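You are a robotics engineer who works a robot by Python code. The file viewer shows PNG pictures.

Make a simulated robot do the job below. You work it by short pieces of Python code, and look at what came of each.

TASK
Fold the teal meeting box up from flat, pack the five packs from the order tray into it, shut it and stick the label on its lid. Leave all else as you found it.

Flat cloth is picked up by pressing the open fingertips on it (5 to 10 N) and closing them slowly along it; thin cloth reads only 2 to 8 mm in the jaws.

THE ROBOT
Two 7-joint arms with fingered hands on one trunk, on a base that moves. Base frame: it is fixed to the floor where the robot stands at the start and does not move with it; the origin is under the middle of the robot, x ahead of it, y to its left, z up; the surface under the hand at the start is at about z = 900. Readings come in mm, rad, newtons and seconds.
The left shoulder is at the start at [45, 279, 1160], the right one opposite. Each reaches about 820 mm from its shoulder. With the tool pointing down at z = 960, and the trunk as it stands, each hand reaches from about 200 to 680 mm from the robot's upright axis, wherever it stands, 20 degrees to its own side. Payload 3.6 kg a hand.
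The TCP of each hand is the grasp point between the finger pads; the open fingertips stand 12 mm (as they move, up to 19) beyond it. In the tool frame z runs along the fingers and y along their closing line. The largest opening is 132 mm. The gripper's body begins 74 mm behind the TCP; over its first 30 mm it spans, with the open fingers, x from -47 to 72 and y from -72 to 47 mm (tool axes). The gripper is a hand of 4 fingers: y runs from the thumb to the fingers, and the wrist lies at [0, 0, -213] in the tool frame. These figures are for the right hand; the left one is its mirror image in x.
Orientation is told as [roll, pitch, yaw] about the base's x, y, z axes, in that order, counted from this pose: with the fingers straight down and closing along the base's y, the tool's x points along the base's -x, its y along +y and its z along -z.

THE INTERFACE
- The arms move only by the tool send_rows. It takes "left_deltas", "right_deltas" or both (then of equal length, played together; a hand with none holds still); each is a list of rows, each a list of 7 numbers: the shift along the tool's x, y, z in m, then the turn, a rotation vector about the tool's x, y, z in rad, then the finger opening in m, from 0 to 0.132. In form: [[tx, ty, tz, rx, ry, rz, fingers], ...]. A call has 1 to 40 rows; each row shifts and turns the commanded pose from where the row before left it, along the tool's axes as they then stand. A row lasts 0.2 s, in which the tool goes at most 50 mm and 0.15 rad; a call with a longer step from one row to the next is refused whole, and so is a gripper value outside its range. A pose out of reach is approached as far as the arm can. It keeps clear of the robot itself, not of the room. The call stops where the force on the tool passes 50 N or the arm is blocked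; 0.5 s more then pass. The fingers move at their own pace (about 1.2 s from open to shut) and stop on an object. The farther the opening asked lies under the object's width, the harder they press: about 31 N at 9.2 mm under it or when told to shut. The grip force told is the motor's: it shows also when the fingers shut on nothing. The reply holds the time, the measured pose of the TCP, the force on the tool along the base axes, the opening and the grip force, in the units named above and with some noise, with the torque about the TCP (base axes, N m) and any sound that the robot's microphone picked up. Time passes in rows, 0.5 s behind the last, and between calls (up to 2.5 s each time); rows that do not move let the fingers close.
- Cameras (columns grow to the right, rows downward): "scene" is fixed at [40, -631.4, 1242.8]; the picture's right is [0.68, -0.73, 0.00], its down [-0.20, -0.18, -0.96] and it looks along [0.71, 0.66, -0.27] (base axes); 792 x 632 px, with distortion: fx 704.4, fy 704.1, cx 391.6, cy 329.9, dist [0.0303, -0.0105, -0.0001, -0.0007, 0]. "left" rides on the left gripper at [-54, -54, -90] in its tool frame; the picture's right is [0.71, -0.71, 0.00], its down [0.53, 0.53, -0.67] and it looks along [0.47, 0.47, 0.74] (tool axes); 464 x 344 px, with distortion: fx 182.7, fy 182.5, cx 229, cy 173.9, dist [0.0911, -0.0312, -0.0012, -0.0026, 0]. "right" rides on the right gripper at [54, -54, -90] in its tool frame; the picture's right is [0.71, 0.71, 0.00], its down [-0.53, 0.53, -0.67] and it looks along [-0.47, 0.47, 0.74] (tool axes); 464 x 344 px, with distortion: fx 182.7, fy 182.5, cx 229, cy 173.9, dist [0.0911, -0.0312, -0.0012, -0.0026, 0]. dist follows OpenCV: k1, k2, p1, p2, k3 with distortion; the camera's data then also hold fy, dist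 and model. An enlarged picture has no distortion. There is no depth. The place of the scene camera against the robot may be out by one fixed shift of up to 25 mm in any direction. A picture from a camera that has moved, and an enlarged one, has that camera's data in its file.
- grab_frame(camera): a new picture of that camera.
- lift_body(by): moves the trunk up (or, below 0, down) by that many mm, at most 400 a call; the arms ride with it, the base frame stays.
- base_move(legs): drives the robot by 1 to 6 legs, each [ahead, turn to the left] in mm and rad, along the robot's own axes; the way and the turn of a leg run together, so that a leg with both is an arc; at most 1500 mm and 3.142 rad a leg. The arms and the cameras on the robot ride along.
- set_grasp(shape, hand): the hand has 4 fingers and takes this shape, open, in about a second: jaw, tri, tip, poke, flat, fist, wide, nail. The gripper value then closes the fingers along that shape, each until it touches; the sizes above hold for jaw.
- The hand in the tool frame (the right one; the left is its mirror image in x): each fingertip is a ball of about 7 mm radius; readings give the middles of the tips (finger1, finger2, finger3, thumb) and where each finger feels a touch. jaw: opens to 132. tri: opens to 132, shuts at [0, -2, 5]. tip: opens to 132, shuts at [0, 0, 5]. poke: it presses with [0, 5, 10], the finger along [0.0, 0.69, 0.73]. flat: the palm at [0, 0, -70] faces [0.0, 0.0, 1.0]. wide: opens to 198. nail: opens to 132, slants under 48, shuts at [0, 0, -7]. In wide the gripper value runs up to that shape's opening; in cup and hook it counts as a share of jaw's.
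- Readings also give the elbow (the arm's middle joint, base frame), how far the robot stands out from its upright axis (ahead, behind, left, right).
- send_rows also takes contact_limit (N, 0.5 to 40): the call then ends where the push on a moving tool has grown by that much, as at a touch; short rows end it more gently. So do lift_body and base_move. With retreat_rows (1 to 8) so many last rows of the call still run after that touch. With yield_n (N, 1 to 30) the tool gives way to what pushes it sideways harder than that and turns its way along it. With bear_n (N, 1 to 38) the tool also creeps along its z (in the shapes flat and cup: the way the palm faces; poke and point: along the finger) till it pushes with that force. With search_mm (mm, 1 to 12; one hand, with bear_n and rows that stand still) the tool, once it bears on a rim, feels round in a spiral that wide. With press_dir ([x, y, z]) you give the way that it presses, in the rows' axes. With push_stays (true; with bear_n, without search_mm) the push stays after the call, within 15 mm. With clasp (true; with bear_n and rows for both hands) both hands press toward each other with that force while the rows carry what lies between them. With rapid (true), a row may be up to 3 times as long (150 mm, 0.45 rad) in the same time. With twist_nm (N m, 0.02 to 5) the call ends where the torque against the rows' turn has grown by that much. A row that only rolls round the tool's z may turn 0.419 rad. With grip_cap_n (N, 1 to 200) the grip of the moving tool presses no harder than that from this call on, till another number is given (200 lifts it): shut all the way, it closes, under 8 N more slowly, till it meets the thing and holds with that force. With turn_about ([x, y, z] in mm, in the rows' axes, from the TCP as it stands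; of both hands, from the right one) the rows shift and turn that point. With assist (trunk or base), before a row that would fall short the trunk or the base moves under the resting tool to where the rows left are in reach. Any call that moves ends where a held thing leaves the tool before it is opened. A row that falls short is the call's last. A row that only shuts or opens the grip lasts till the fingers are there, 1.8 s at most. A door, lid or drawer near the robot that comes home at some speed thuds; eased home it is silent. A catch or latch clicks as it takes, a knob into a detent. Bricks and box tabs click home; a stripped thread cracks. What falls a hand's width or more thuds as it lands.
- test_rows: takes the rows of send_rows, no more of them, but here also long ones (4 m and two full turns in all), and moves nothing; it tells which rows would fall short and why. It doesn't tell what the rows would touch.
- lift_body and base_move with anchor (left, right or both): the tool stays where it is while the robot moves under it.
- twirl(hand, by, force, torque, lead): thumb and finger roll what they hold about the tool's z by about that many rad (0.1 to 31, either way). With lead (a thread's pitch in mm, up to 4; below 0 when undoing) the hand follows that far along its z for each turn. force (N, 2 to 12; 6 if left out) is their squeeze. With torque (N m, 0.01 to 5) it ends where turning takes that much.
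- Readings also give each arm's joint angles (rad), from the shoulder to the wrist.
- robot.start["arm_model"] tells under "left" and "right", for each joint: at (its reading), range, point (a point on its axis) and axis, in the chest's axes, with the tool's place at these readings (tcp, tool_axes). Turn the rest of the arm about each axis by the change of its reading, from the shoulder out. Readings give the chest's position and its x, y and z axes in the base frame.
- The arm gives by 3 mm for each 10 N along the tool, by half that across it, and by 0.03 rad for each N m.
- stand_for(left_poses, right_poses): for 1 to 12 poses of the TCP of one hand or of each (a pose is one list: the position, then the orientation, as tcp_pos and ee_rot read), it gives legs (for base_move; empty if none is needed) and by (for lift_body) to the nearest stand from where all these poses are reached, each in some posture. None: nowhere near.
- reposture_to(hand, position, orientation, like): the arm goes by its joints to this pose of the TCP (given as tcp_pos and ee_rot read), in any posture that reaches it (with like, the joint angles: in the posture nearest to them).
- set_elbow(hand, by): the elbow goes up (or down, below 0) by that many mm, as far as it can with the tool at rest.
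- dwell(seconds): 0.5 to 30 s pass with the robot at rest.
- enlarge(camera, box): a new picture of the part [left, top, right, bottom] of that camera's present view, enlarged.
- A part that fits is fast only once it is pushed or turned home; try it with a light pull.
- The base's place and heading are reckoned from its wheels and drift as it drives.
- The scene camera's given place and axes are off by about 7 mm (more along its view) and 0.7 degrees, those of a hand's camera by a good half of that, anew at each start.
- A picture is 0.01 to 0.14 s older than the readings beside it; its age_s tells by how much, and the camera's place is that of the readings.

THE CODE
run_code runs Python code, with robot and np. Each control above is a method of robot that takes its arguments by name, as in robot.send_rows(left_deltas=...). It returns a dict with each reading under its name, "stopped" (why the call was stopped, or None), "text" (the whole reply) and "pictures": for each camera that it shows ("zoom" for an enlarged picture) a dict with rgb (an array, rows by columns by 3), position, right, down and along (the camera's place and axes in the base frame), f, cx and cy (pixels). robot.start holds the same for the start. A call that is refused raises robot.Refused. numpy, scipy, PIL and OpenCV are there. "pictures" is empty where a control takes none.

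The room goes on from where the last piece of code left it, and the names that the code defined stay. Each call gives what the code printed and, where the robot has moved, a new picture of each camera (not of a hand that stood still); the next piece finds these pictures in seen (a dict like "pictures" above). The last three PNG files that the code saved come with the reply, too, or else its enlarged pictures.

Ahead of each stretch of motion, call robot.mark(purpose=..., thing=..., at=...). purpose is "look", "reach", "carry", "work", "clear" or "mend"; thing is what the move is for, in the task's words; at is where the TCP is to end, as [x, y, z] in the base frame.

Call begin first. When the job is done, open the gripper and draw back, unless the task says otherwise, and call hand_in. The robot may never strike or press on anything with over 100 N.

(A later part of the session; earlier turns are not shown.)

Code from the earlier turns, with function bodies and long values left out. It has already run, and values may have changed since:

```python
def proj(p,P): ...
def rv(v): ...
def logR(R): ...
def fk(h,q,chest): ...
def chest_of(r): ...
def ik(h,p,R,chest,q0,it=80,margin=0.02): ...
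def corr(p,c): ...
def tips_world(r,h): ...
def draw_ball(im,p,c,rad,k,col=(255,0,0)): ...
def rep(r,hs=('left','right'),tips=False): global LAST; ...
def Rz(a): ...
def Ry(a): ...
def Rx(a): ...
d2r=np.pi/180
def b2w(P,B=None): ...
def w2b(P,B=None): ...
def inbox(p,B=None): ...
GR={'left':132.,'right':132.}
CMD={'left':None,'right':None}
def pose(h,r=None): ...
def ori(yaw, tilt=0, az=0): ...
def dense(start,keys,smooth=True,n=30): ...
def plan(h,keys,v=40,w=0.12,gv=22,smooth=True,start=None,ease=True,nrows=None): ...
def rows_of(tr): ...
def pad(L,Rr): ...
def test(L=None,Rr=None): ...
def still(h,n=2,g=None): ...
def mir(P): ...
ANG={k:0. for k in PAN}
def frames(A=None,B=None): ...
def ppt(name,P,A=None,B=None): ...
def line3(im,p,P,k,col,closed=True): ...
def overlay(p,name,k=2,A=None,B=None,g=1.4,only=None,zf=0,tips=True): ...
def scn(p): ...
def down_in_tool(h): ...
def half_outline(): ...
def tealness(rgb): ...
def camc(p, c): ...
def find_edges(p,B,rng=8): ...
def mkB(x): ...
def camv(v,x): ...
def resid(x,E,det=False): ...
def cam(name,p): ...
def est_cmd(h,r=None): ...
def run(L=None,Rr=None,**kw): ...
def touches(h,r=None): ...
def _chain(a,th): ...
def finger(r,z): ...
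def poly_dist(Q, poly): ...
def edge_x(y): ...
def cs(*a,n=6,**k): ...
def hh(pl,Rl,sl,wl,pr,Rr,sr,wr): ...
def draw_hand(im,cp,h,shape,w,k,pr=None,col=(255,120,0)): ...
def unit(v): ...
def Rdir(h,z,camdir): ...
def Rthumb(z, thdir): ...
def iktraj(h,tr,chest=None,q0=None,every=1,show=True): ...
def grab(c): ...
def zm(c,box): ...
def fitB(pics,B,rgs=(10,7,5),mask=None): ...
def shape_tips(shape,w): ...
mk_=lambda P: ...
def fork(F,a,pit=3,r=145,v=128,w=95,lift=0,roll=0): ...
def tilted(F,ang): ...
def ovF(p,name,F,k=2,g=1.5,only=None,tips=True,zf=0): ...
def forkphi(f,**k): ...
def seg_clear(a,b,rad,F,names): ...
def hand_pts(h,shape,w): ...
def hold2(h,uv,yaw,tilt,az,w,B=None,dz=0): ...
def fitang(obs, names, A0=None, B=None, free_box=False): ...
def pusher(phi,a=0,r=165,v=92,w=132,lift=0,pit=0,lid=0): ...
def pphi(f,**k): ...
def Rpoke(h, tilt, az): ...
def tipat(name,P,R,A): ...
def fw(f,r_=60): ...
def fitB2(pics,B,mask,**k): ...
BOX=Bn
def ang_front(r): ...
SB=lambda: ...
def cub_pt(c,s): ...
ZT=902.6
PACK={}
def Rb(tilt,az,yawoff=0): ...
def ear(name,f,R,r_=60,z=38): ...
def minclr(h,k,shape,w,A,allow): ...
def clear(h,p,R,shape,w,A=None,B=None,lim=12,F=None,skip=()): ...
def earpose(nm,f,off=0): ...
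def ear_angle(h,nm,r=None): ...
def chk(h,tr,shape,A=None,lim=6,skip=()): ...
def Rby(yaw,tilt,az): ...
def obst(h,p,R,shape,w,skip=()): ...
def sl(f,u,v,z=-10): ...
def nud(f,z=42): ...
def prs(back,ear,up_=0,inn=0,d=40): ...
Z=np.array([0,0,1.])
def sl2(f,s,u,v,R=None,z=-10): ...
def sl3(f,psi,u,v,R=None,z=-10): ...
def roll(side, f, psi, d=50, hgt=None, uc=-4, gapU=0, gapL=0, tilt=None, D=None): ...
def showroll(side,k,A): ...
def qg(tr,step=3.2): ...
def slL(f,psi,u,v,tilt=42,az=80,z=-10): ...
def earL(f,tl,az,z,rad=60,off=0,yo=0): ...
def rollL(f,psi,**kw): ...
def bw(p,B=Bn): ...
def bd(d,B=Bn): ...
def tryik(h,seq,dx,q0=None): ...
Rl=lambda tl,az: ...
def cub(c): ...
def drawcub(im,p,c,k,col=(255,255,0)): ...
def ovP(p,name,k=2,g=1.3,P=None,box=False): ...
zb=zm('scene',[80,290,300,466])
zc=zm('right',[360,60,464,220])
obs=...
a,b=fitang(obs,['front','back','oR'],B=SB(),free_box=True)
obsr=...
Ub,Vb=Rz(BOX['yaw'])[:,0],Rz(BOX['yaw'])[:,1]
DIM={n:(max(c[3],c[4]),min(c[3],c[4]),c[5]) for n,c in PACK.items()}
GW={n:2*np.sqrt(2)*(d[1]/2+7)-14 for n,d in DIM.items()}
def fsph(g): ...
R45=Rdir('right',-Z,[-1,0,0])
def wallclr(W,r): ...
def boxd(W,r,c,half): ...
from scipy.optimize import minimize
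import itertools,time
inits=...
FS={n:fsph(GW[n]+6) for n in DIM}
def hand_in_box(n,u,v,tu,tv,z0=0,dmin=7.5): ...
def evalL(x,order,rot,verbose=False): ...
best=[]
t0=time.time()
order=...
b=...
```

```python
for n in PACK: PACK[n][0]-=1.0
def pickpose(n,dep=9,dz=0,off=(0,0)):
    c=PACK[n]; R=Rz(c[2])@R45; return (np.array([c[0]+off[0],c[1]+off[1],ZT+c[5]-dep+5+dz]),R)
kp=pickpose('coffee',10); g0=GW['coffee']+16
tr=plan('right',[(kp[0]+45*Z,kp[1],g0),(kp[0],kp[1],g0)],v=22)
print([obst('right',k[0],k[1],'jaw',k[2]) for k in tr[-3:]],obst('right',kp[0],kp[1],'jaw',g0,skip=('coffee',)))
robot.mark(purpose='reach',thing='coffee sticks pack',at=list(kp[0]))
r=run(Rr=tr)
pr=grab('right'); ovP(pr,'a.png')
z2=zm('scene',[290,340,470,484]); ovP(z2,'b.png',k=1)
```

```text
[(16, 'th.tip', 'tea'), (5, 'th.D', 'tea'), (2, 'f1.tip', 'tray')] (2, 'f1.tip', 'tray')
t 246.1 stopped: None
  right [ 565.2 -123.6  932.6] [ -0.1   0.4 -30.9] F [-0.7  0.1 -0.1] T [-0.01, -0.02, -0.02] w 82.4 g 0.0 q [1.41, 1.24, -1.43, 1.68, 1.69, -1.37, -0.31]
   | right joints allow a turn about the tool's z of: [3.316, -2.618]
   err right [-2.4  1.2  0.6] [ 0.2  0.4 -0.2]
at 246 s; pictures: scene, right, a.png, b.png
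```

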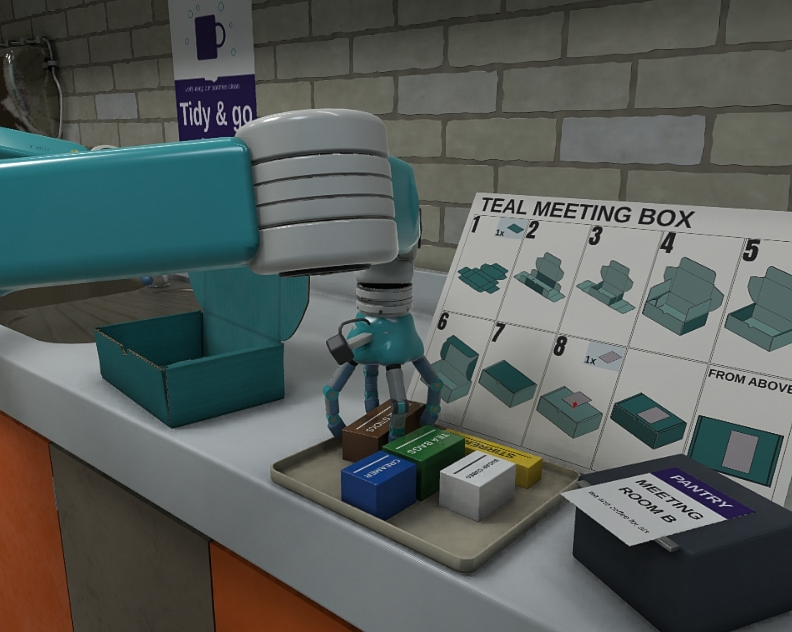

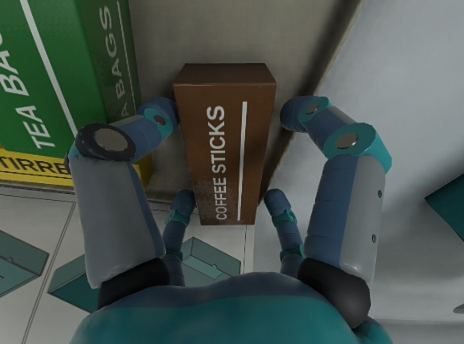

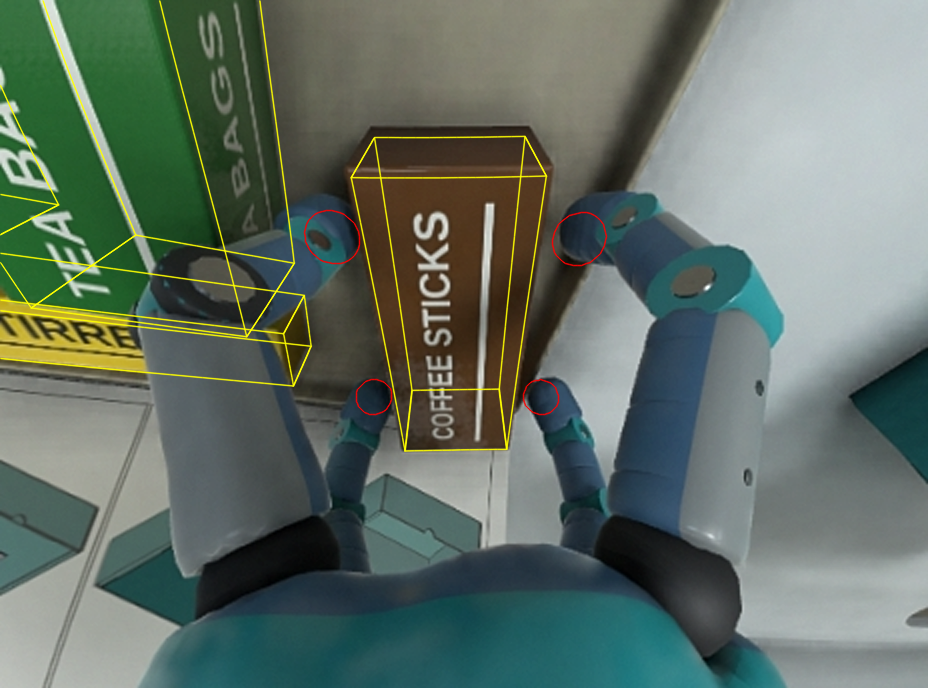

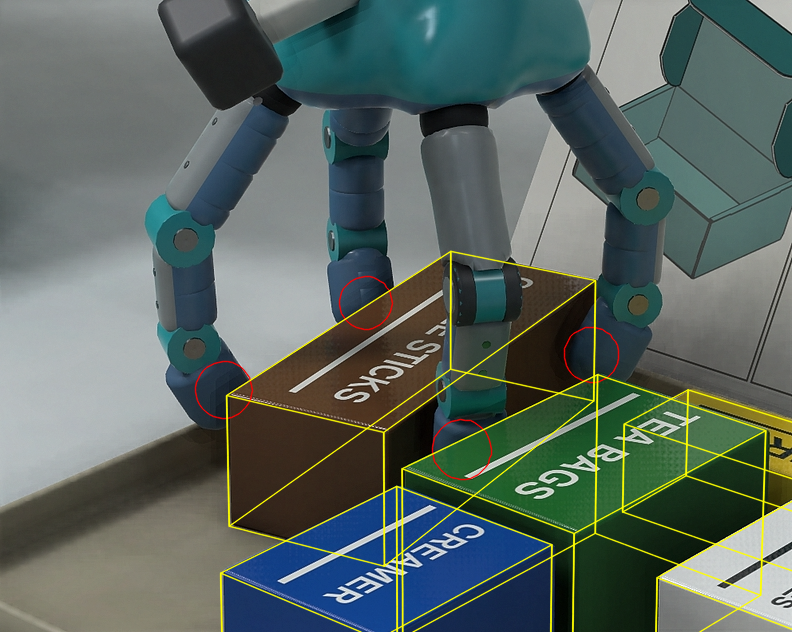

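```python
HELD={}
def grip(n,cap=10):
    p,R=CMD['right']; g=GW[n]-14
    r=run(Rr=[(p,R,GR['right']),(p,R,g),(p,R,g)],grip_cap_n=cap)
    pm,Rm=pose('right'); c=PACK[n]
    HELD.update(n=n,p=Rm.T@(np.array([c[0],c[1],ZT])-pm),R=Rm.T@Rz(c[2])); print('held',HELD['p'],r['right_fingertips'])
    return r
def placepose(u,v,z,yaw_rel):
    # pack bottom centre at box (u,v,z), pack frame yaw relative to the box
    Rp=Rz(BOX['yaw']+yaw_rel*d2r); R=Rp@HELD['R'].T; return b2w([u,v,z])-R@HELD['p'],R
r=grip('coffee')
if r['right_grasp_force']>4:
    p,R=CMD['right']; kh=placepose(8,38,92,90)
    tr=plan('right',[(p+45*Z,R),(p+[-20,50,100],rv([0,0,0.2])@R),(b2w([0,-110,128]),rv([0,0,0.8])@R),kh],v=38)
    chk('right',tr,'jaw',lim=15); t=test(Rr=tr)
    robot.mark(purpose='carry',thing='coffee sticks pack',at=list(placepose(24,38,0,90)[0]))
    r=run(Rr=tr+[tr[-1]]*2); print(r.get('right_mean force'))
    pr=grab('right'); overlay(pr,'a.png',k=2,g=1.7)
```

```text
t 247.1 stopped: None
  right [ 565.3 -123.9  933. ] [ -0.1   0.4 -30.9] F [-0.9 -0.4  0. ] T [0.01, -0.01, -0.01] w 63.4 g 10.2 q [1.41, 1.24, -1.43, 1.68, 1.69, -1.37, -0.31]
   | right_touch: [[34.1, -4.0, 4.8], [-3.0, 33.7, 3.5], [-35.2, 2.6, 4.7], [3.2, -34.6, 4.8]]
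   | right joints allow a turn about the tool's z of: [3.316, -2.618]
   err right [ 0.1 -0.3  0.4] [0. 0. 0.]
held [-2.7  0.4 30.4] [[37.1, -0.2, 4.8], [-0.5, 36.9, 4.0], [-37.7, 0.3, 4.7], [0.4, -37.7, 5.2]]
rows 14 0:(-7, 'th.tip', 'coffee'); 1:(2, 'f3.tip', 'coffee'); 7:f3.M-fR 12
every row is in reach
right fingertips at the last pose, as now bent (base frame): [[501.0, 218.0, 1019.0], [507.0, 270.0, 1019.0], [560.0, 265.0, 1018.0], [554.0, 212.0, 1019.0]]
t 250.8 stopped: None
  right [ 529.1  241.1 1022.8] [-0.3  0.4 38.9] F [-0.1  0.2 -0.3] T [0.01, -0.01, 0.0] w 63.3 g 9.6 q [1.77, 0.38, -1.31, 1.36, 1.76, -1.58, -0.91]
   | right_touch: [[34.4, -2.4, 4.9], [-2.9, 34.0, 4.3], [-35.3, 2.9, 5.7], [2.6, -35.1, 5.4]]
   | right joints allow a turn about the tool's z of: [4.014, -2.094]
   err right [-0.3 -1.  -2.1] [-0.2 -0.1  0.3]
[0.02, 0.05, -0.81]
at 251 s; pictures: scene, right, a.png
```

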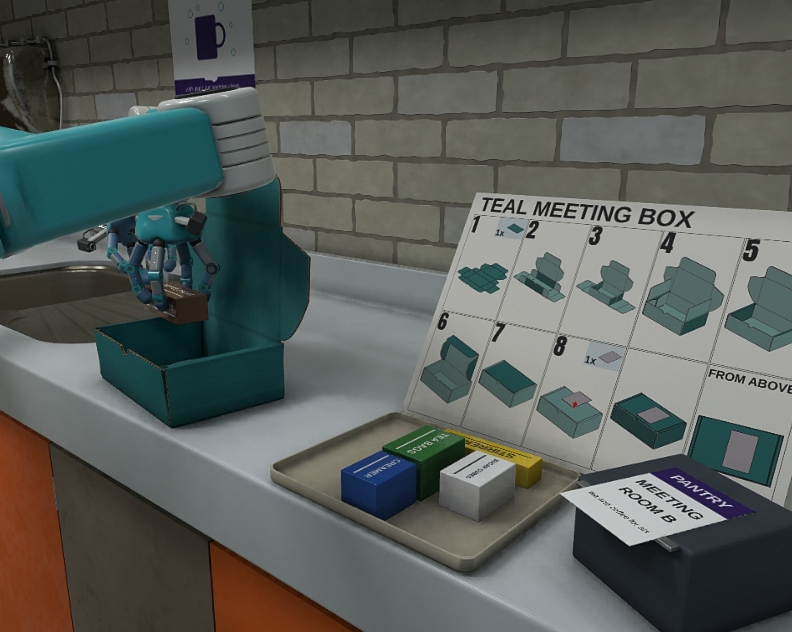

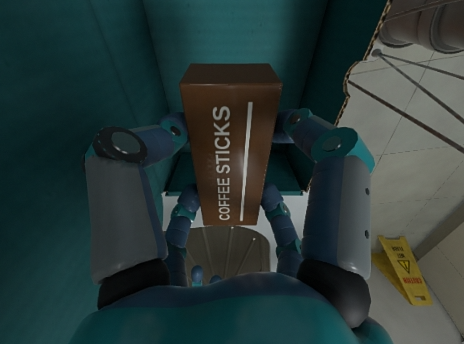

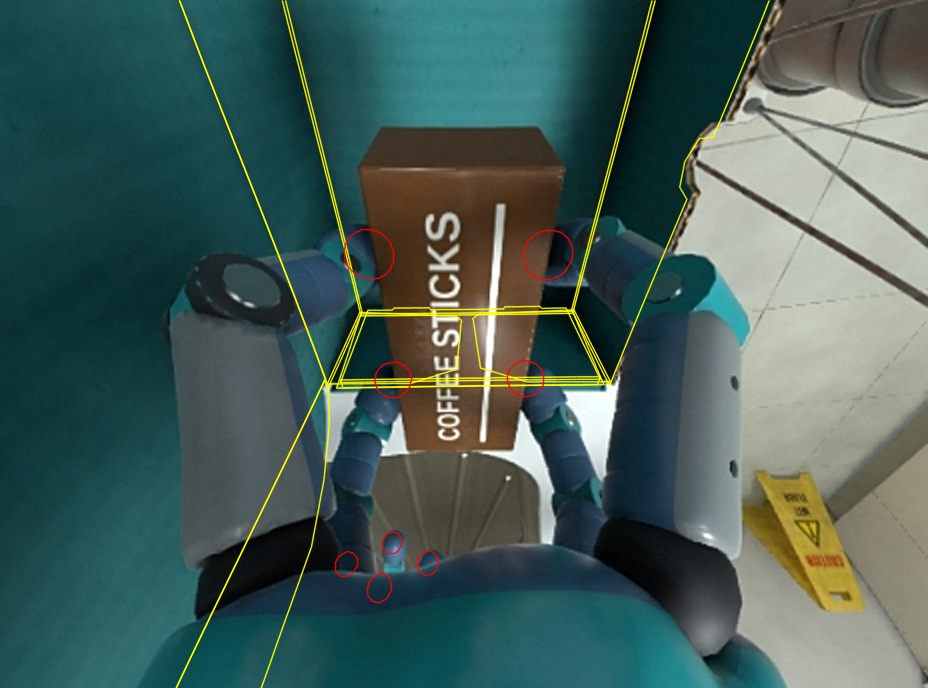

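```python
INB={}
def inb_clr(k,skip=()):
    S,lab=hand_pts('right','jaw',k[2]); W=S[:,:3]@k[1].T+k[0]; best=(99,)
    for n,c in INB.items():
        if n in skip: continue
        Q=(W-[c[0],c[1],c[6]+c[5]/2])@Rz(c[2]); d=np.linalg.norm(np.maximum(np.abs(Q)-c[3:6]/2,0),axis=1)-S[:,3]; i=d.argmin()
        if d[i]<best[0]: best=(round(d[i],1),lab[i],n)
    return best
def setinb(n,u,v,z,yaw_rel):
    p=b2w([u,v,z]); c=PACK[n]; INB[n]=np.array([p[0],p[1],BOX['yaw']+yaw_rel*d2r,c[3],c[4],c[5],p[2]])
def nearpose(Rv,un,v,zn,tilt,g):
    R=rv(-Vb*tilt*d2r)@Rv; D=np.sqrt(2)*(g/2+7); e=rv(-Vb*tilt*d2r)@Ub
    return (b2w([un,v,zn])+e*D/2-5*R[:,2],R,g)
kpl=placepose(24,38,0.5,90); Rv=Rz(BOX['yaw']+np.pi/2)@R45
vv=w2b(kpl[0])[1]; zt=w2b(kpl[0])[2]-5; print(w2b(kpl[0]))
push=[nearpose(Rv,-7,vv,zt+0.5,18,78),nearpose(Rv,18,vv,zt+0.5,24,54)]
setinb('coffee',24,38,0,90); print(cs('right',kpl[0],kpl[1],'jaw',78),'|',cs('right',*push[0][:2],'jaw',78),inb_clr(push[0]))
setinb('coffee',46,38,0,90); print(cs('right',*push[1][:2],'jaw',54),inb_clr(push[1]))
tr=plan('right',[placepose(22,38,50,90),placepose(24,38,6,90)],v=24); t=test(Rr=tr+plan('right',[kpl]+[k[:2] for k in push],start=tr[-1])[1:])
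r=run(Rr=tr)
tr=plan('right',[placepose(24,38,-1.5,90)],v=3)
r=run(Rr=tr,contact_limit=2.5); print(w2b(pose('right')[0]))
pr=grab('right'); ovP(pr,'a.png',g=1.9,P=INB,box=True)
```

```text
[22.5 36.  30.9]
f3.M-back:8 th.M-back:8 f3.M-lid:8 f3.D-back:8 th.M-lid:9 th.D-back:9 |  (np.float64(2.1), 'f1.tip', 'coffee')
f3.D-back:7 th.D-back:7 f3.M-back:8 th.M-back:8 f3.M-lid:9 th.M-lid:9 (np.float64(-0.9), 'f1.tip', 'coffee')
every row is in reach
right fingertips at the last pose, as now bent (base frame): [[537.0, 216.0, 929.0], [543.0, 268.0, 930.0], [591.0, 263.0, 951.0], [585.0, 210.0, 950.0]]
t 252.3 stopped: None
  right [546.2 241.1 936.2] [-0.1  0.3 38.4] F [ 0.  -0.2  0.4] T [-0.01, -0.01, -0.01] w 63.3 g 9.5 q [1.63, 0.32, -1.41, 1.3, 1.65, -1.46, -0.94]
   | right_touch: [[33.4, -3.3, 5.2], [-2.7, 33.7, 4.5], [-34.7, 2.6, 5.6], [3.6, -35.3, 4.5]]
   | right joints allow a turn about the tool's z of: [4.014, -1.92]
   err right [ 0.9  0.7 -2.7] [ 0.  -0.  -0.2]
t 253.2 stopped: None
  right [547.2 240.5 933.6] [ 0.1  0.3 38.7] F [ 0.4  0.1 -1.1] T [-0.03, 0.02, 0.01] w 63.3 g 10.0 q [1.63, 0.32, -1.41, 1.31, 1.64, -1.45, -0.95]
   | right_touch: [[34.4, -2.8, 4.8], [-3.2, 34.0, 4.2], [-34.6, 3.2, 5.5], [2.9, -34.5, 4.8]]
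   | right joints allow a turn about the tool's z of: [4.014, -1.92]
   err right [1.9 0.1 2.2] [0.2 0.  0.1]
[24.4 36.3 31.1]
at 253 s; pictures: scene, right, a.png
```

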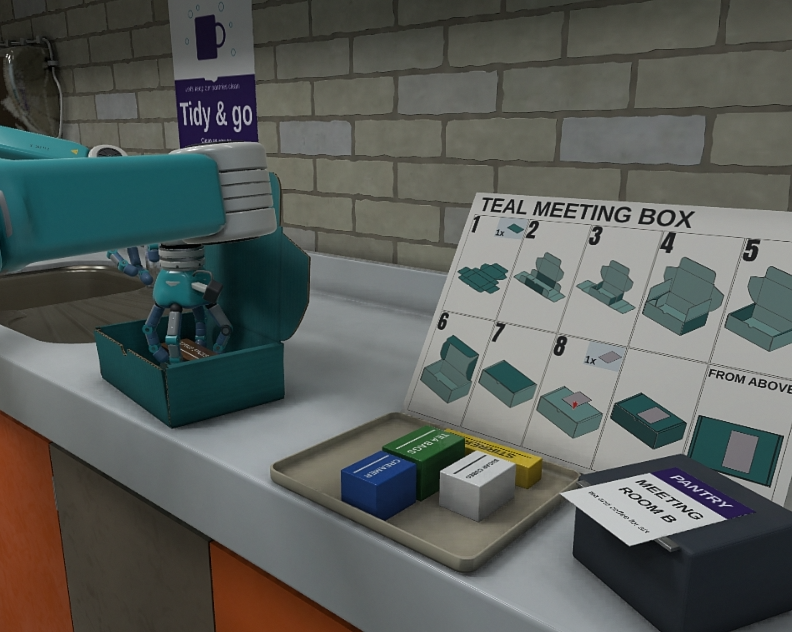

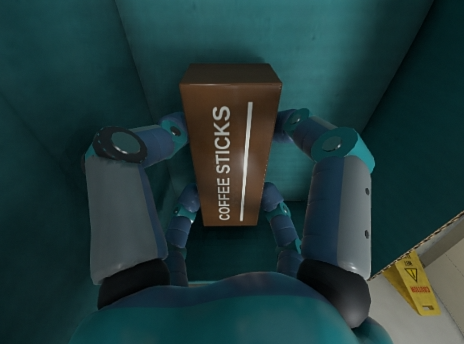

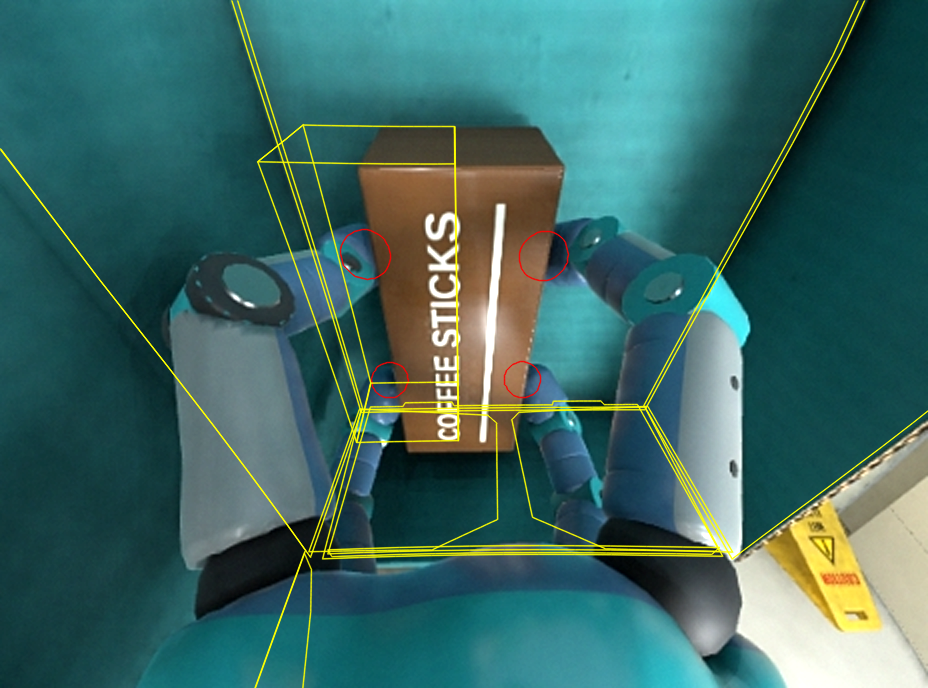

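```python
p,R=CMD['right']
tr0=[(p,R,GR['right']),(p,R,70),(p,R,78)]
tr1=qg(plan('right',push,start=tr0[-1],v=9,w=0.09,gv=8))
robot.mark(purpose='work',thing='coffee sticks pack (nudge to the back wall)',at=list(push[1][0]))
r=run(Rr=tr0+tr1[1:])
pr=grab('right'); ovP(pr,'a.png',g=1.9,P=INB,box=True)
kp=pickpose('tea',9,off=(1.0,1.2)); g0=GW['tea']+9
keys=[nearpose(Rv,8,vv,zt+22,20,54),(b2w([0,20,108]),rv(-Vb*6*d2r)@rv([0,0,-0.1])@Rv,60),(b2w([-5,-150,125]),rv([0,0,0.6])@kp[1],75),(kp[0]+[-3,12,70],kp[1],g0),(kp[0]+22*Z,kp[1],g0)]
tr=plan('right',keys,v=40); chk('right',tr,'jaw',lim=10); t=test(Rr=tr)
robot.mark(purpose='reach',thing='tea bags pack',at=list(kp[0]))
TRAYP={n:c for n,c in PACK.items() if n!='coffee'}
r=run(Rr=qg(tr))
pr=grab('right'); ovP(pr,'b.png',P=TRAYP)
z2=zm('scene',[80,290,300,466]); ovP(z2,'c.png',k=1,g=1.8,P=INB)
```

```text
t 256.2 stopped: None
  right [559.3 239.2 945.4] [-17.5 -16.6  41.4] F [-0.6 -1.1  0.3] T [0.01, -0.02, 0.0] w 51.9 g 0.1 q [1.72, 0.35, -1.53, 1.6, 1.27, -1.38, -0.59]
   | right joints allow a turn about the tool's z of: [4.014, -2.443]
   err right [-1.3  0.5  2.2] [-0.1  0.1 -0. ]
rows 18 0:f3.D-back 9; 18:(9, 'th.tip', 'tea')
every row is in reach
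right fingertips at the last pose, as now bent (base frame): [[511.0, -190.0, 958.0], [553.0, -189.0, 958.0], [555.0, -230.0, 958.0], [511.0, -234.0, 957.0]]
t 260.2 stopped: None
  right [ 533.2 -211.   962.4] [  0.2  -0.2 -42.6] F [0.4 0.3 0.5] T [0.0, -0.02, -0.01] w 82.3 g 0.1 q [1.36, 1.48, -1.37, 1.74, 1.74, -1.41, -0.3]
   | right joints allow a turn about the tool's z of: [3.316, -2.618]
   err right [-0.8 -1.6  0.3] [ 0.  -0.2 -0.1]
at 260 s; pictures: scene, right, a.png, b.png, c.png
```

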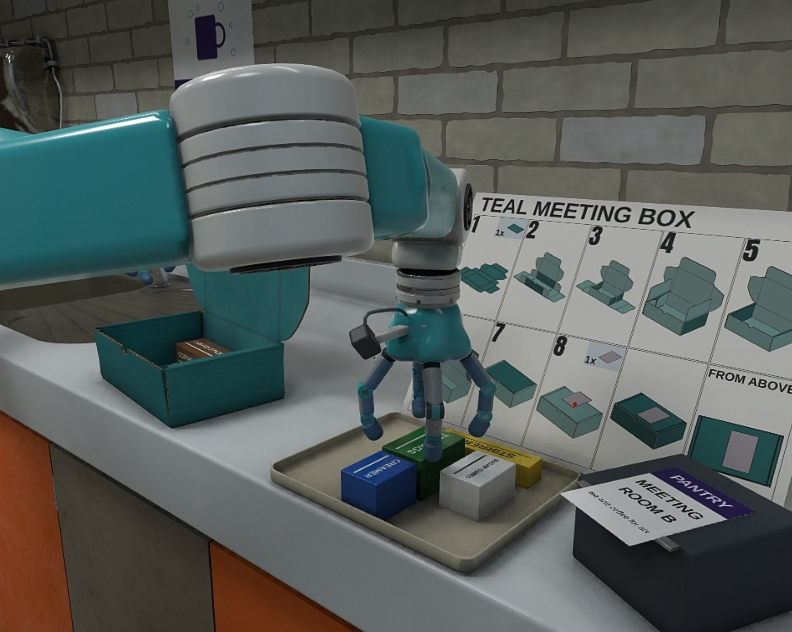

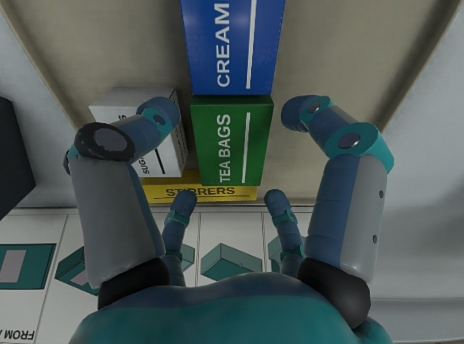

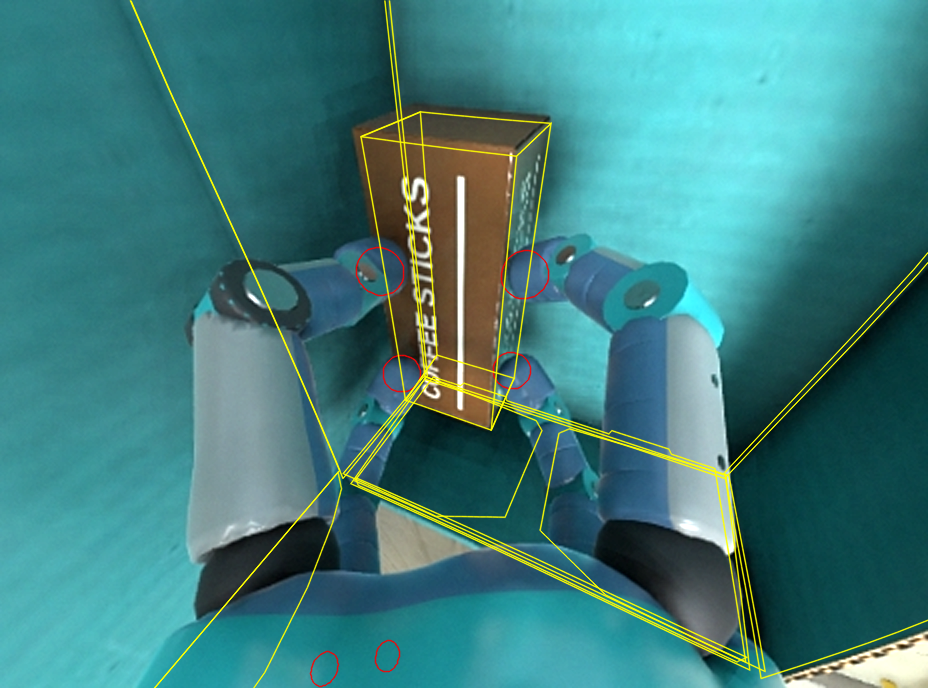

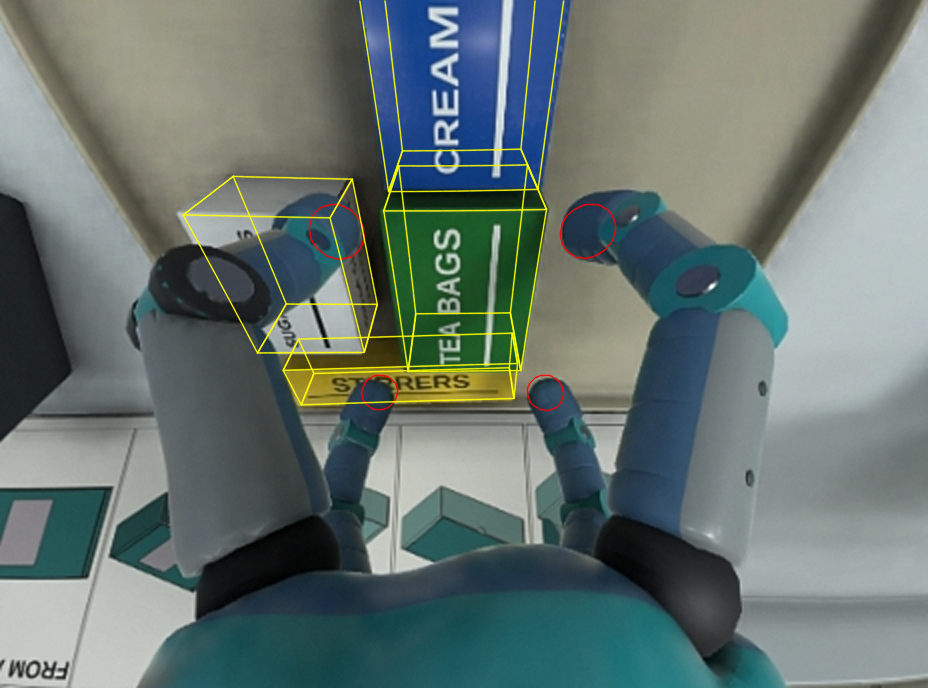

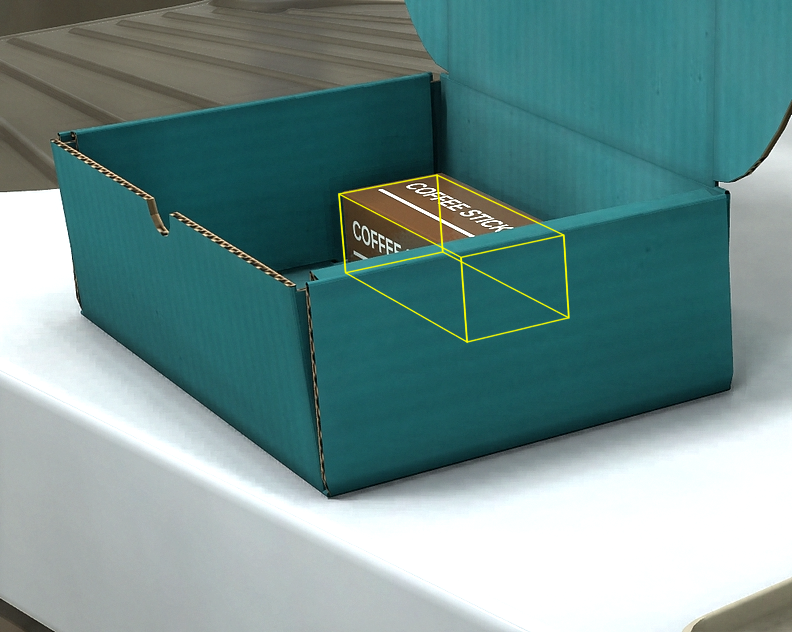

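```python
PACK0={n:c.copy() for n,c in PACK.items()}
def gone(n): PACK[n][0]+=5000
gone('coffee')
c=PACK['tea']; ax=Rz(c[2])[:,1]; Rt=rv(ax*5*d2r)@kp[1]; tipc=kp[0]-5*Z+[0,0.3,0]; kp2=(tipc-5*Rt[:,2],Rt,g0)
print(obst('right',kp2[0],kp2[1],'jaw',g0,skip=('tea',)),obst('right',kp2[0],kp2[1],'jaw',g0))
tr=plan('right',[(kp2[0]+12*Z,Rt),kp2],v=6)
r=run(Rr=tr,contact_limit=3)
pr=grab('right'); ovP(pr,'a.png',P=TRAYP)
if not r['stopped']:
    r=grip('tea'); pr=grab('right'); ovP(pr,'b.png',P=TRAYP)
```

```text
(3, 'th.D', 'sugar') (2, 'th.tip', 'tea')
t 261.9 stopped: None
  right [ 535.6 -209.2  938.7] [ -3.8   3.6 -42.6] F [-0.4 -0.1  0.2] T [0.02, -0.01, 0.0] w 82.4 g 0.0 q [1.34, 1.4, -1.39, 1.64, 1.75, -1.46, -0.33]
   | right joints allow a turn about the tool's z of: [3.316, -2.618]
   err right [ 1.1 -0.2 -1.4] [-0.2  0.2  0. ]
t 263.0 stopped: None
  right [ 535.6 -209.3  938.7] [ -3.8   3.6 -42.6] F [-0.9 -0.5 -0.2] T [0.01, 0.02, 0.0] w 66.9 g 10.0 q [1.34, 1.4, -1.39, 1.64, 1.75, -1.46, -0.33]
   | right_touch: [[36.2, -3.1, 6.0], [-2.6, 37.5, 4.9], [-37.1, 3.2, 4.7], [2.4, -37.5, 4.9]]
   | right joints allow a turn about the tool's z of: [3.316, -2.618]
   err right [ 0.  -0.1  0. ] [0. 0. 0.]
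held [-1.2 -0.3 36.2] [[37.7, 0.4, 3.8], [0.4, 40.2, 5.3], [-41.1, 0.2, 5.1], [-0.4, -39.5, 5.1]]
at 263 s; pictures: scene, right, a.png, b.png
```

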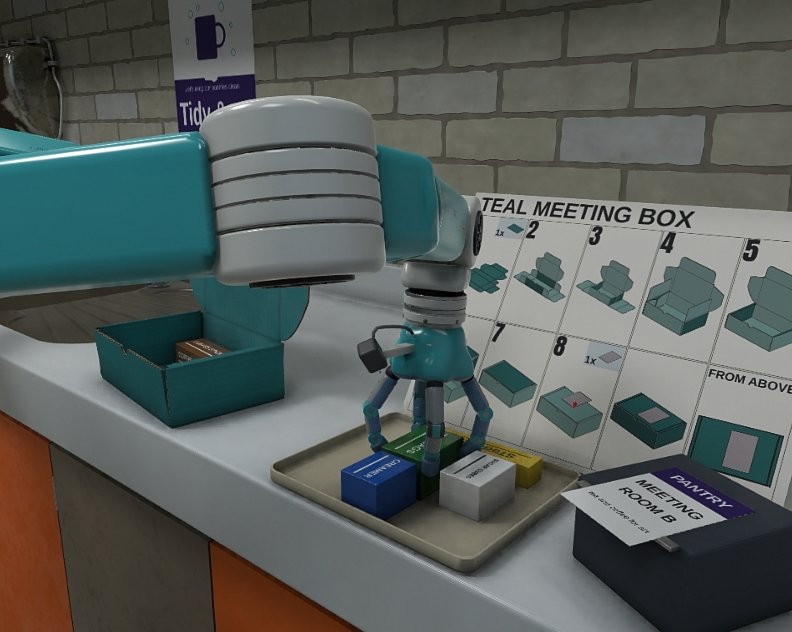

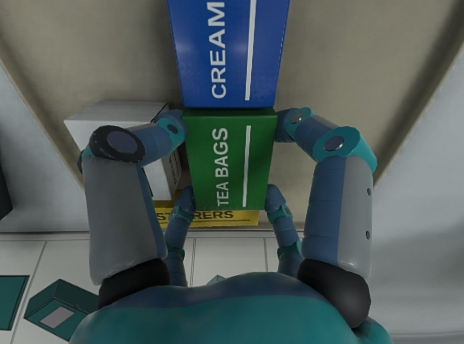

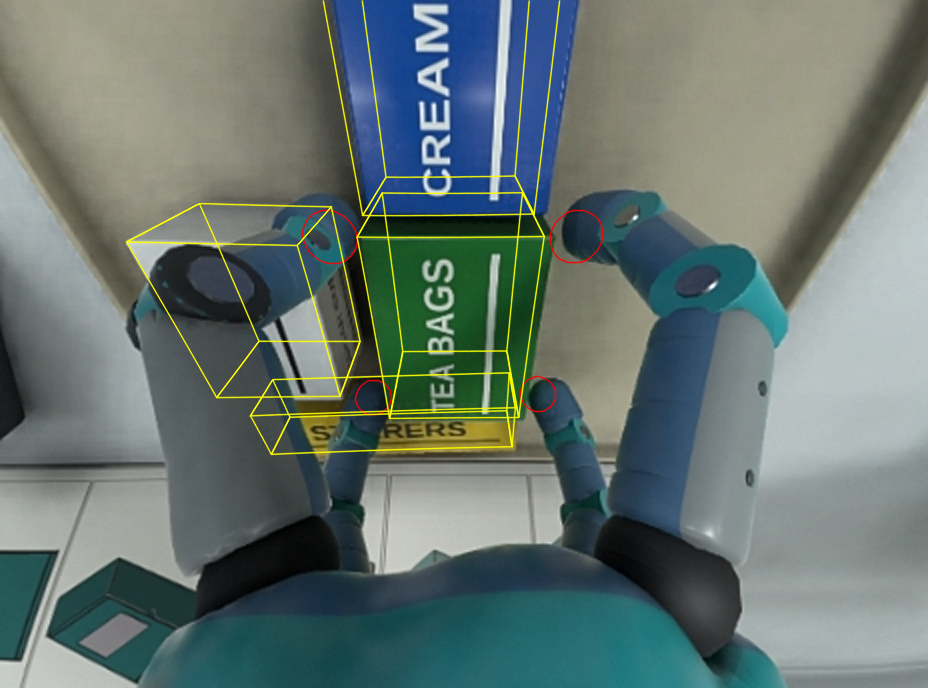

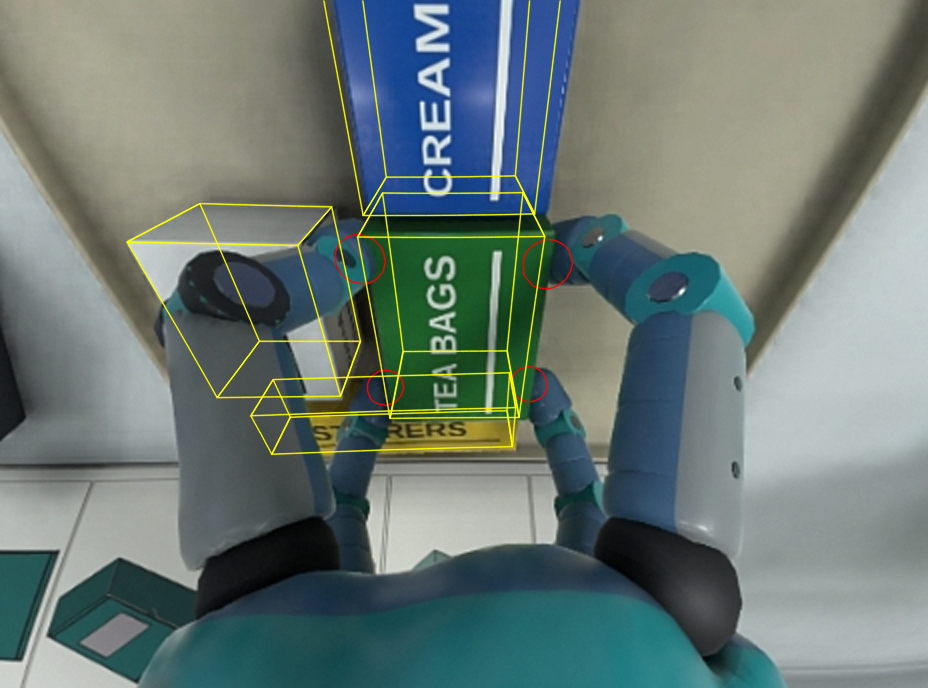

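```python
pm,Rm=pose('right'); HELD['p']=HELD['p']+Rm.T@np.array([-0.7,1.3,0]); gone('tea')
p,R=CMD['right']; kpl=placepose(21,-57.5,0.5,90)
print(w2b(kpl[0]),cs('right',kpl[0],kpl[1],'jaw',68),inb_clr((kpl[0],kpl[1],68)),'|',cs('right',kpl[0],kpl[1],'jaw',80),inb_clr((kpl[0],kpl[1],80)))
tr=plan('right',[(p+30*Z,R),(p+[0,8,65],R),(p+[-20,100,105],rv([0,0,0.5])@R),(b2w([0,-120,132]),rv([0,0,-0.25])@kpl[1]),placepose(14,-58,86,90),placepose(20,-57.5,50,90)],v=38)
chk('right',[(a,b,68) for a,b,c in tr],'jaw',lim=10); t=test(Rr=tr)
robot.mark(purpose='carry',thing='tea bags pack',at=list(kpl[0]))
r=run(Rr=tr); print(w2b(pose('right')[0]))
pr=grab('right'); ovP(pr,'a.png',g=1.9,P=INB,box=True)
```

```text
[ 21.2 -54.2  36.6] f1.M-iR:7 th.M-iR:7 f1.D-iR:9 th.D-iR:9 f1.M-sR:9 th.M-sR:9 (np.float64(-4.5), 'f3.D', 'coffee') | f1.M-iR:5 th.M-iR:5 f1.D-iR:6 th.D-iR:6 f1.M-sR:7 th.M-sR:7 (np.float64(-6.3), 'f3.D', 'coffee')
rows 16 0:(4, 'th.D', 'sugar'); 1:(12, 'th.tip', 'creamer')
every row is in reach
right fingertips at the last pose, as now bent (base frame): [[502.0, 128.0, 988.0], [506.0, 183.0, 982.0], [563.0, 177.0, 982.0], [557.0, 121.0, 987.0]]
t 266.7 stopped: None
  right [530.  153.1 990.1] [-3.6  3.4 38.6] F [-0.9 -0.9  0. ] T [0.03, -0.02, -0.01] w 66.9 g 10.3 q [1.65, 0.58, -1.32, 1.59, 1.69, -1.62, -0.91]
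   | right_touch: [[36.2, -2.0, 6.3], [-3.1, 37.4, 4.9], [-38.1, 2.8, 5.0], [2.0, -38.5, 5.1]]
   | right joints allow a turn about the tool's z of: [4.538, -2.094]
   err right [-3.2  2.2  1.5] [ 0.3  0.1 -0.1]
[ 16.8 -52.4  87.6]
at 267 s; pictures: scene, right, a.png
```

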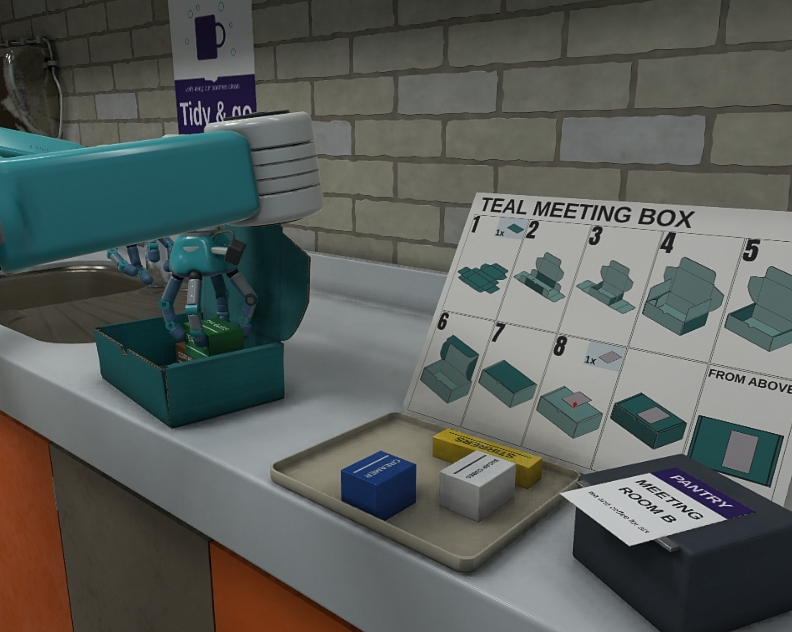

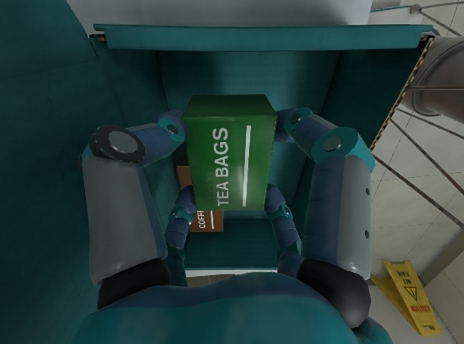

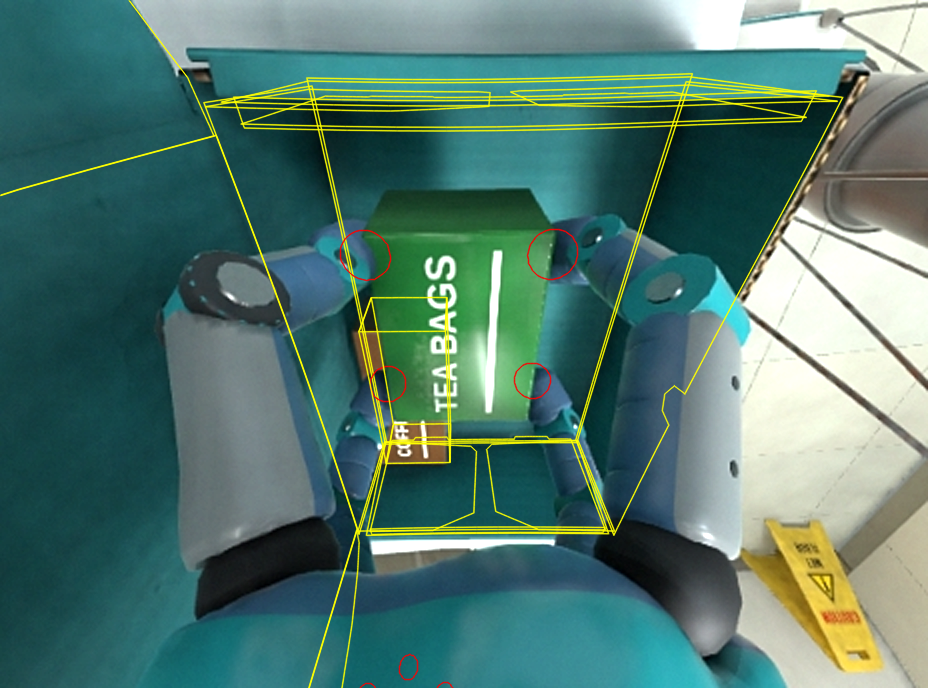

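```python
kpl=placepose(21,-61.5,1.0,90)
print(cs('right',kpl[0],kpl[1],'jaw',68,n=2),inb_clr((kpl[0],kpl[1],68)),'|',cs('right',kpl[0],kpl[1],'jaw',80,n=2),inb_clr((kpl[0],kpl[1],80)))
tr=plan('right',[placepose(21,-61.5,30,90),placepose(21,-61.5,12,90)],v=16); r=run(Rr=tr,quiet=True)
tr=plan('right',[kpl],v=4); r=run(Rr=tr,contact_limit=2.5); print(w2b(pose('right')[0]),w2b(kpl[0]))
Rv=Rz(BOX['yaw']+np.pi/2)@R45; vv=-59; zt=33
push=[nearpose(Rv,-12.5,vv+1,zt+0.5,18,82),nearpose(Rv,17.5,vv+1,zt,24,58)]
setinb('tea',21,-61.5,0,90); print(cs('right',*push[0][:2],'jaw',82,n=2),inb_clr(push[0]),inb_clr(push[0],('tea',)))
setinb('tea',48,-61.5,0,90); print(cs('right',*push[1][:2],'jaw',58,n=3),inb_clr(push[1]),inb_clr(push[1],('tea',)))
pr=grab('right'); ovP(pr,'a.png',g=1.9,P=INB,box=True)
```

```text
f1.M-iR:3 th.M-iR:3 (np.float64(-0.9), 'f3.D', 'coffee') | f1.M-iR:1 th.M-iR:1 (np.float64(-3.6), 'f3.D', 'coffee')
t 269.9 stopped: stopped in row 5 (right hand): the force on the tool changed by as much as was asked; the commanded pose now lies on the row's line, as far along as the tool got
  right [535.  146.4 938.9] [-3.5  3.8 38.7] F [-0.1  0.   1.7] T [0.02, -0.07, -0.03] w 67.2 g 9.7 q [1.57, 0.55, -1.38, 1.57, 1.6, -1.55, -0.93]
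   | right_touch: [[35.6, -2.7, 5.3], [-3.8, 37.0, 5.1], [-37.6, 2.9, 5.8], [1.6, -37.8, 4.1]]
   | right joints allow a turn about the tool's z of: [3.84, -1.92]
   | stopped in row 5 (right hand): the force on the tool changed by as much as was asked; the commanded pose now lies on the row's line, as far along as the tool got
   err right [ 1.2 -0.4 -0.7] [ 0.1  0.4 -0. ]
[ 22.5 -58.5  36.4] [ 21.2 -58.2  37.1]
f1.M-iR:-2 f1.M-sR:-0 (np.float64(2.0), 'f1.tip', 'tea') (np.float64(14.1), 'f3.tip', 'coffee')
f1.M-iR:1 f1.P-iR:3 f1.P-sR:5 (np.float64(-1.0), 'f1.tip', 'tea') (np.float64(8.7), 'f2.D', 'coffee')
at 270 s; pictures: scene, right, a.png
```

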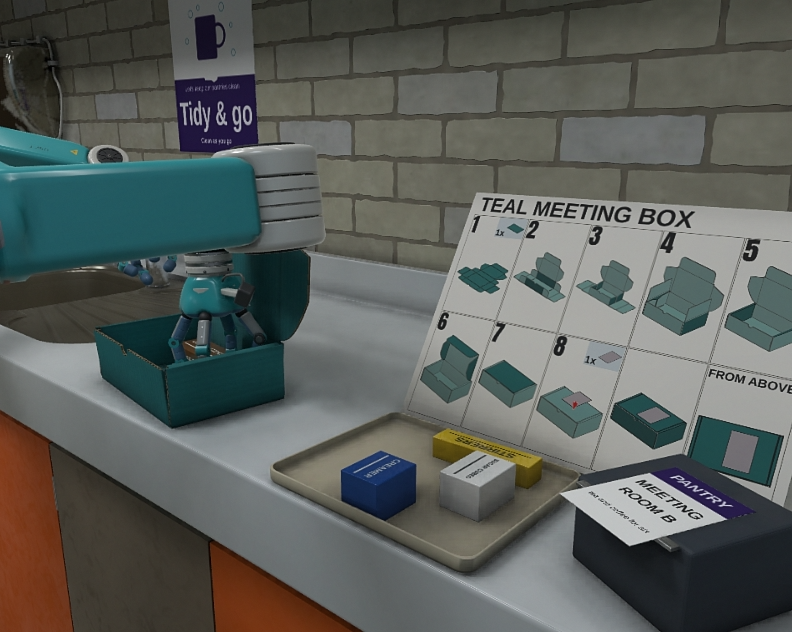

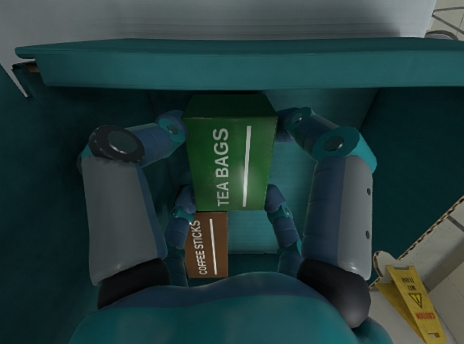

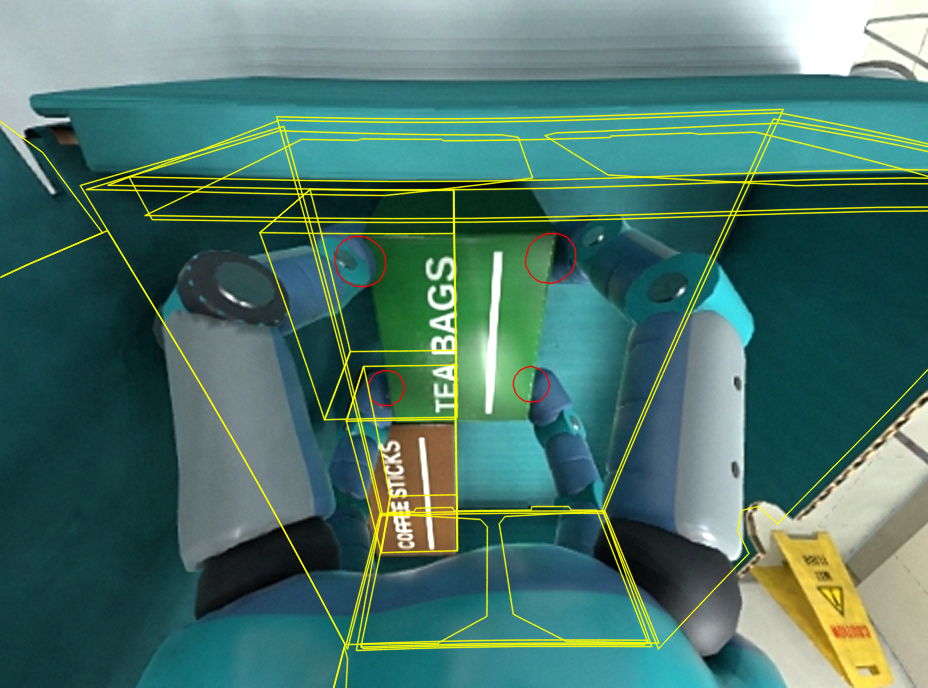

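```python
p,R=CMD['right']
tr0=[(p,R,GR['right']),(p+0.8*Z,R,73),(p+1.2*Z,R,80)]
push=[nearpose(Rv,-11,-58,zt+0.5,18,80),nearpose(Rv,18.5,-59,zt,24,58)]
tr1=qg(plan('right',push,start=tr0[-1],v=9,w=0.09,gv=8))
robot.mark(purpose='work',thing='tea bags pack (nudge to the back wall)',at=list(push[1][0]))
r=run(Rr=tr0+tr1[1:])
pr=grab('right'); ovP(pr,'a.png',g=1.9,P=INB,box=True)
kp=pickpose('creamer',10); g0=GW['creamer']+14
keys=[nearpose(Rv,8,-58,zt+22,20,58),(b2w([-5,-75,108]),rv(-Vb*6*d2r)@rv([0,0,-0.15])@Rv,62),(kp[0]+[10,110,95],rv([0,0,0.5])@kp[1],75),(kp[0]+[0,10,60],kp[1],g0),(kp[0]+20*Z,kp[1],g0)]
tr=plan('right',keys,v=40); chk('right',tr,'jaw',lim=10); t=test(Rr=tr)
robot.mark(purpose='reach',thing='creamer pack',at=list(kp[0]))
TRAYP={n:c for n,c in PACK.items() if c[0]<2000}
r=run(Rr=qg(tr))
pr=grab('right'); ovP(pr,'b.png',P=TRAYP)
z2=zm('scene',[80,290,300,466]); ovP(z2,'c.png',k=1,g=1.8,P=INB)
```

```text
t 273.0 stopped: None
  right [551.1 145.6 950.6] [-17.8 -17.   41.5] F [0.5 0.2 0.9] T [-0.01, 0.0, 0.01] w 57.6 g 0.1 q [1.59, 0.65, -1.45, 1.91, 1.18, -1.45, -0.61]
   | right joints allow a turn about the tool's z of: [4.014, -2.443]
   err right [-1.   1.5  0.2] [-0.1 -0.4  0.1]
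rows 16 0:f1.M-iR 2; 1:f1.M-iR 4; 2:f1.D-iR 9; 16:(10, 'f1.tip', 'creamer')
every row is in reach
right fingertips at the last pose, as now bent (base frame): [[442.0, -192.0, 952.0], [490.0, -190.0, 952.0], [492.0, -238.0, 952.0], [444.0, -241.0, 952.0]]
t 276.8 stopped: None
  right [ 467.6 -217.6  956.3] [ -0.2   0.2 -42.1] F [ 0.3 -0.4  0.8] T [0.02, -0.02, -0.01] w 80.5 g 0.0 q [1.3, 1.67, -1.37, 1.99, 1.73, -1.34, -0.25]
   | right joints allow a turn about the tool's z of: [3.142, -2.618]
   err right [ 2.2 -3.4 -1.4] [-0.1  0.3  0.1]
at 277 s; pictures: scene, right, a.png, b.png, c.png
```

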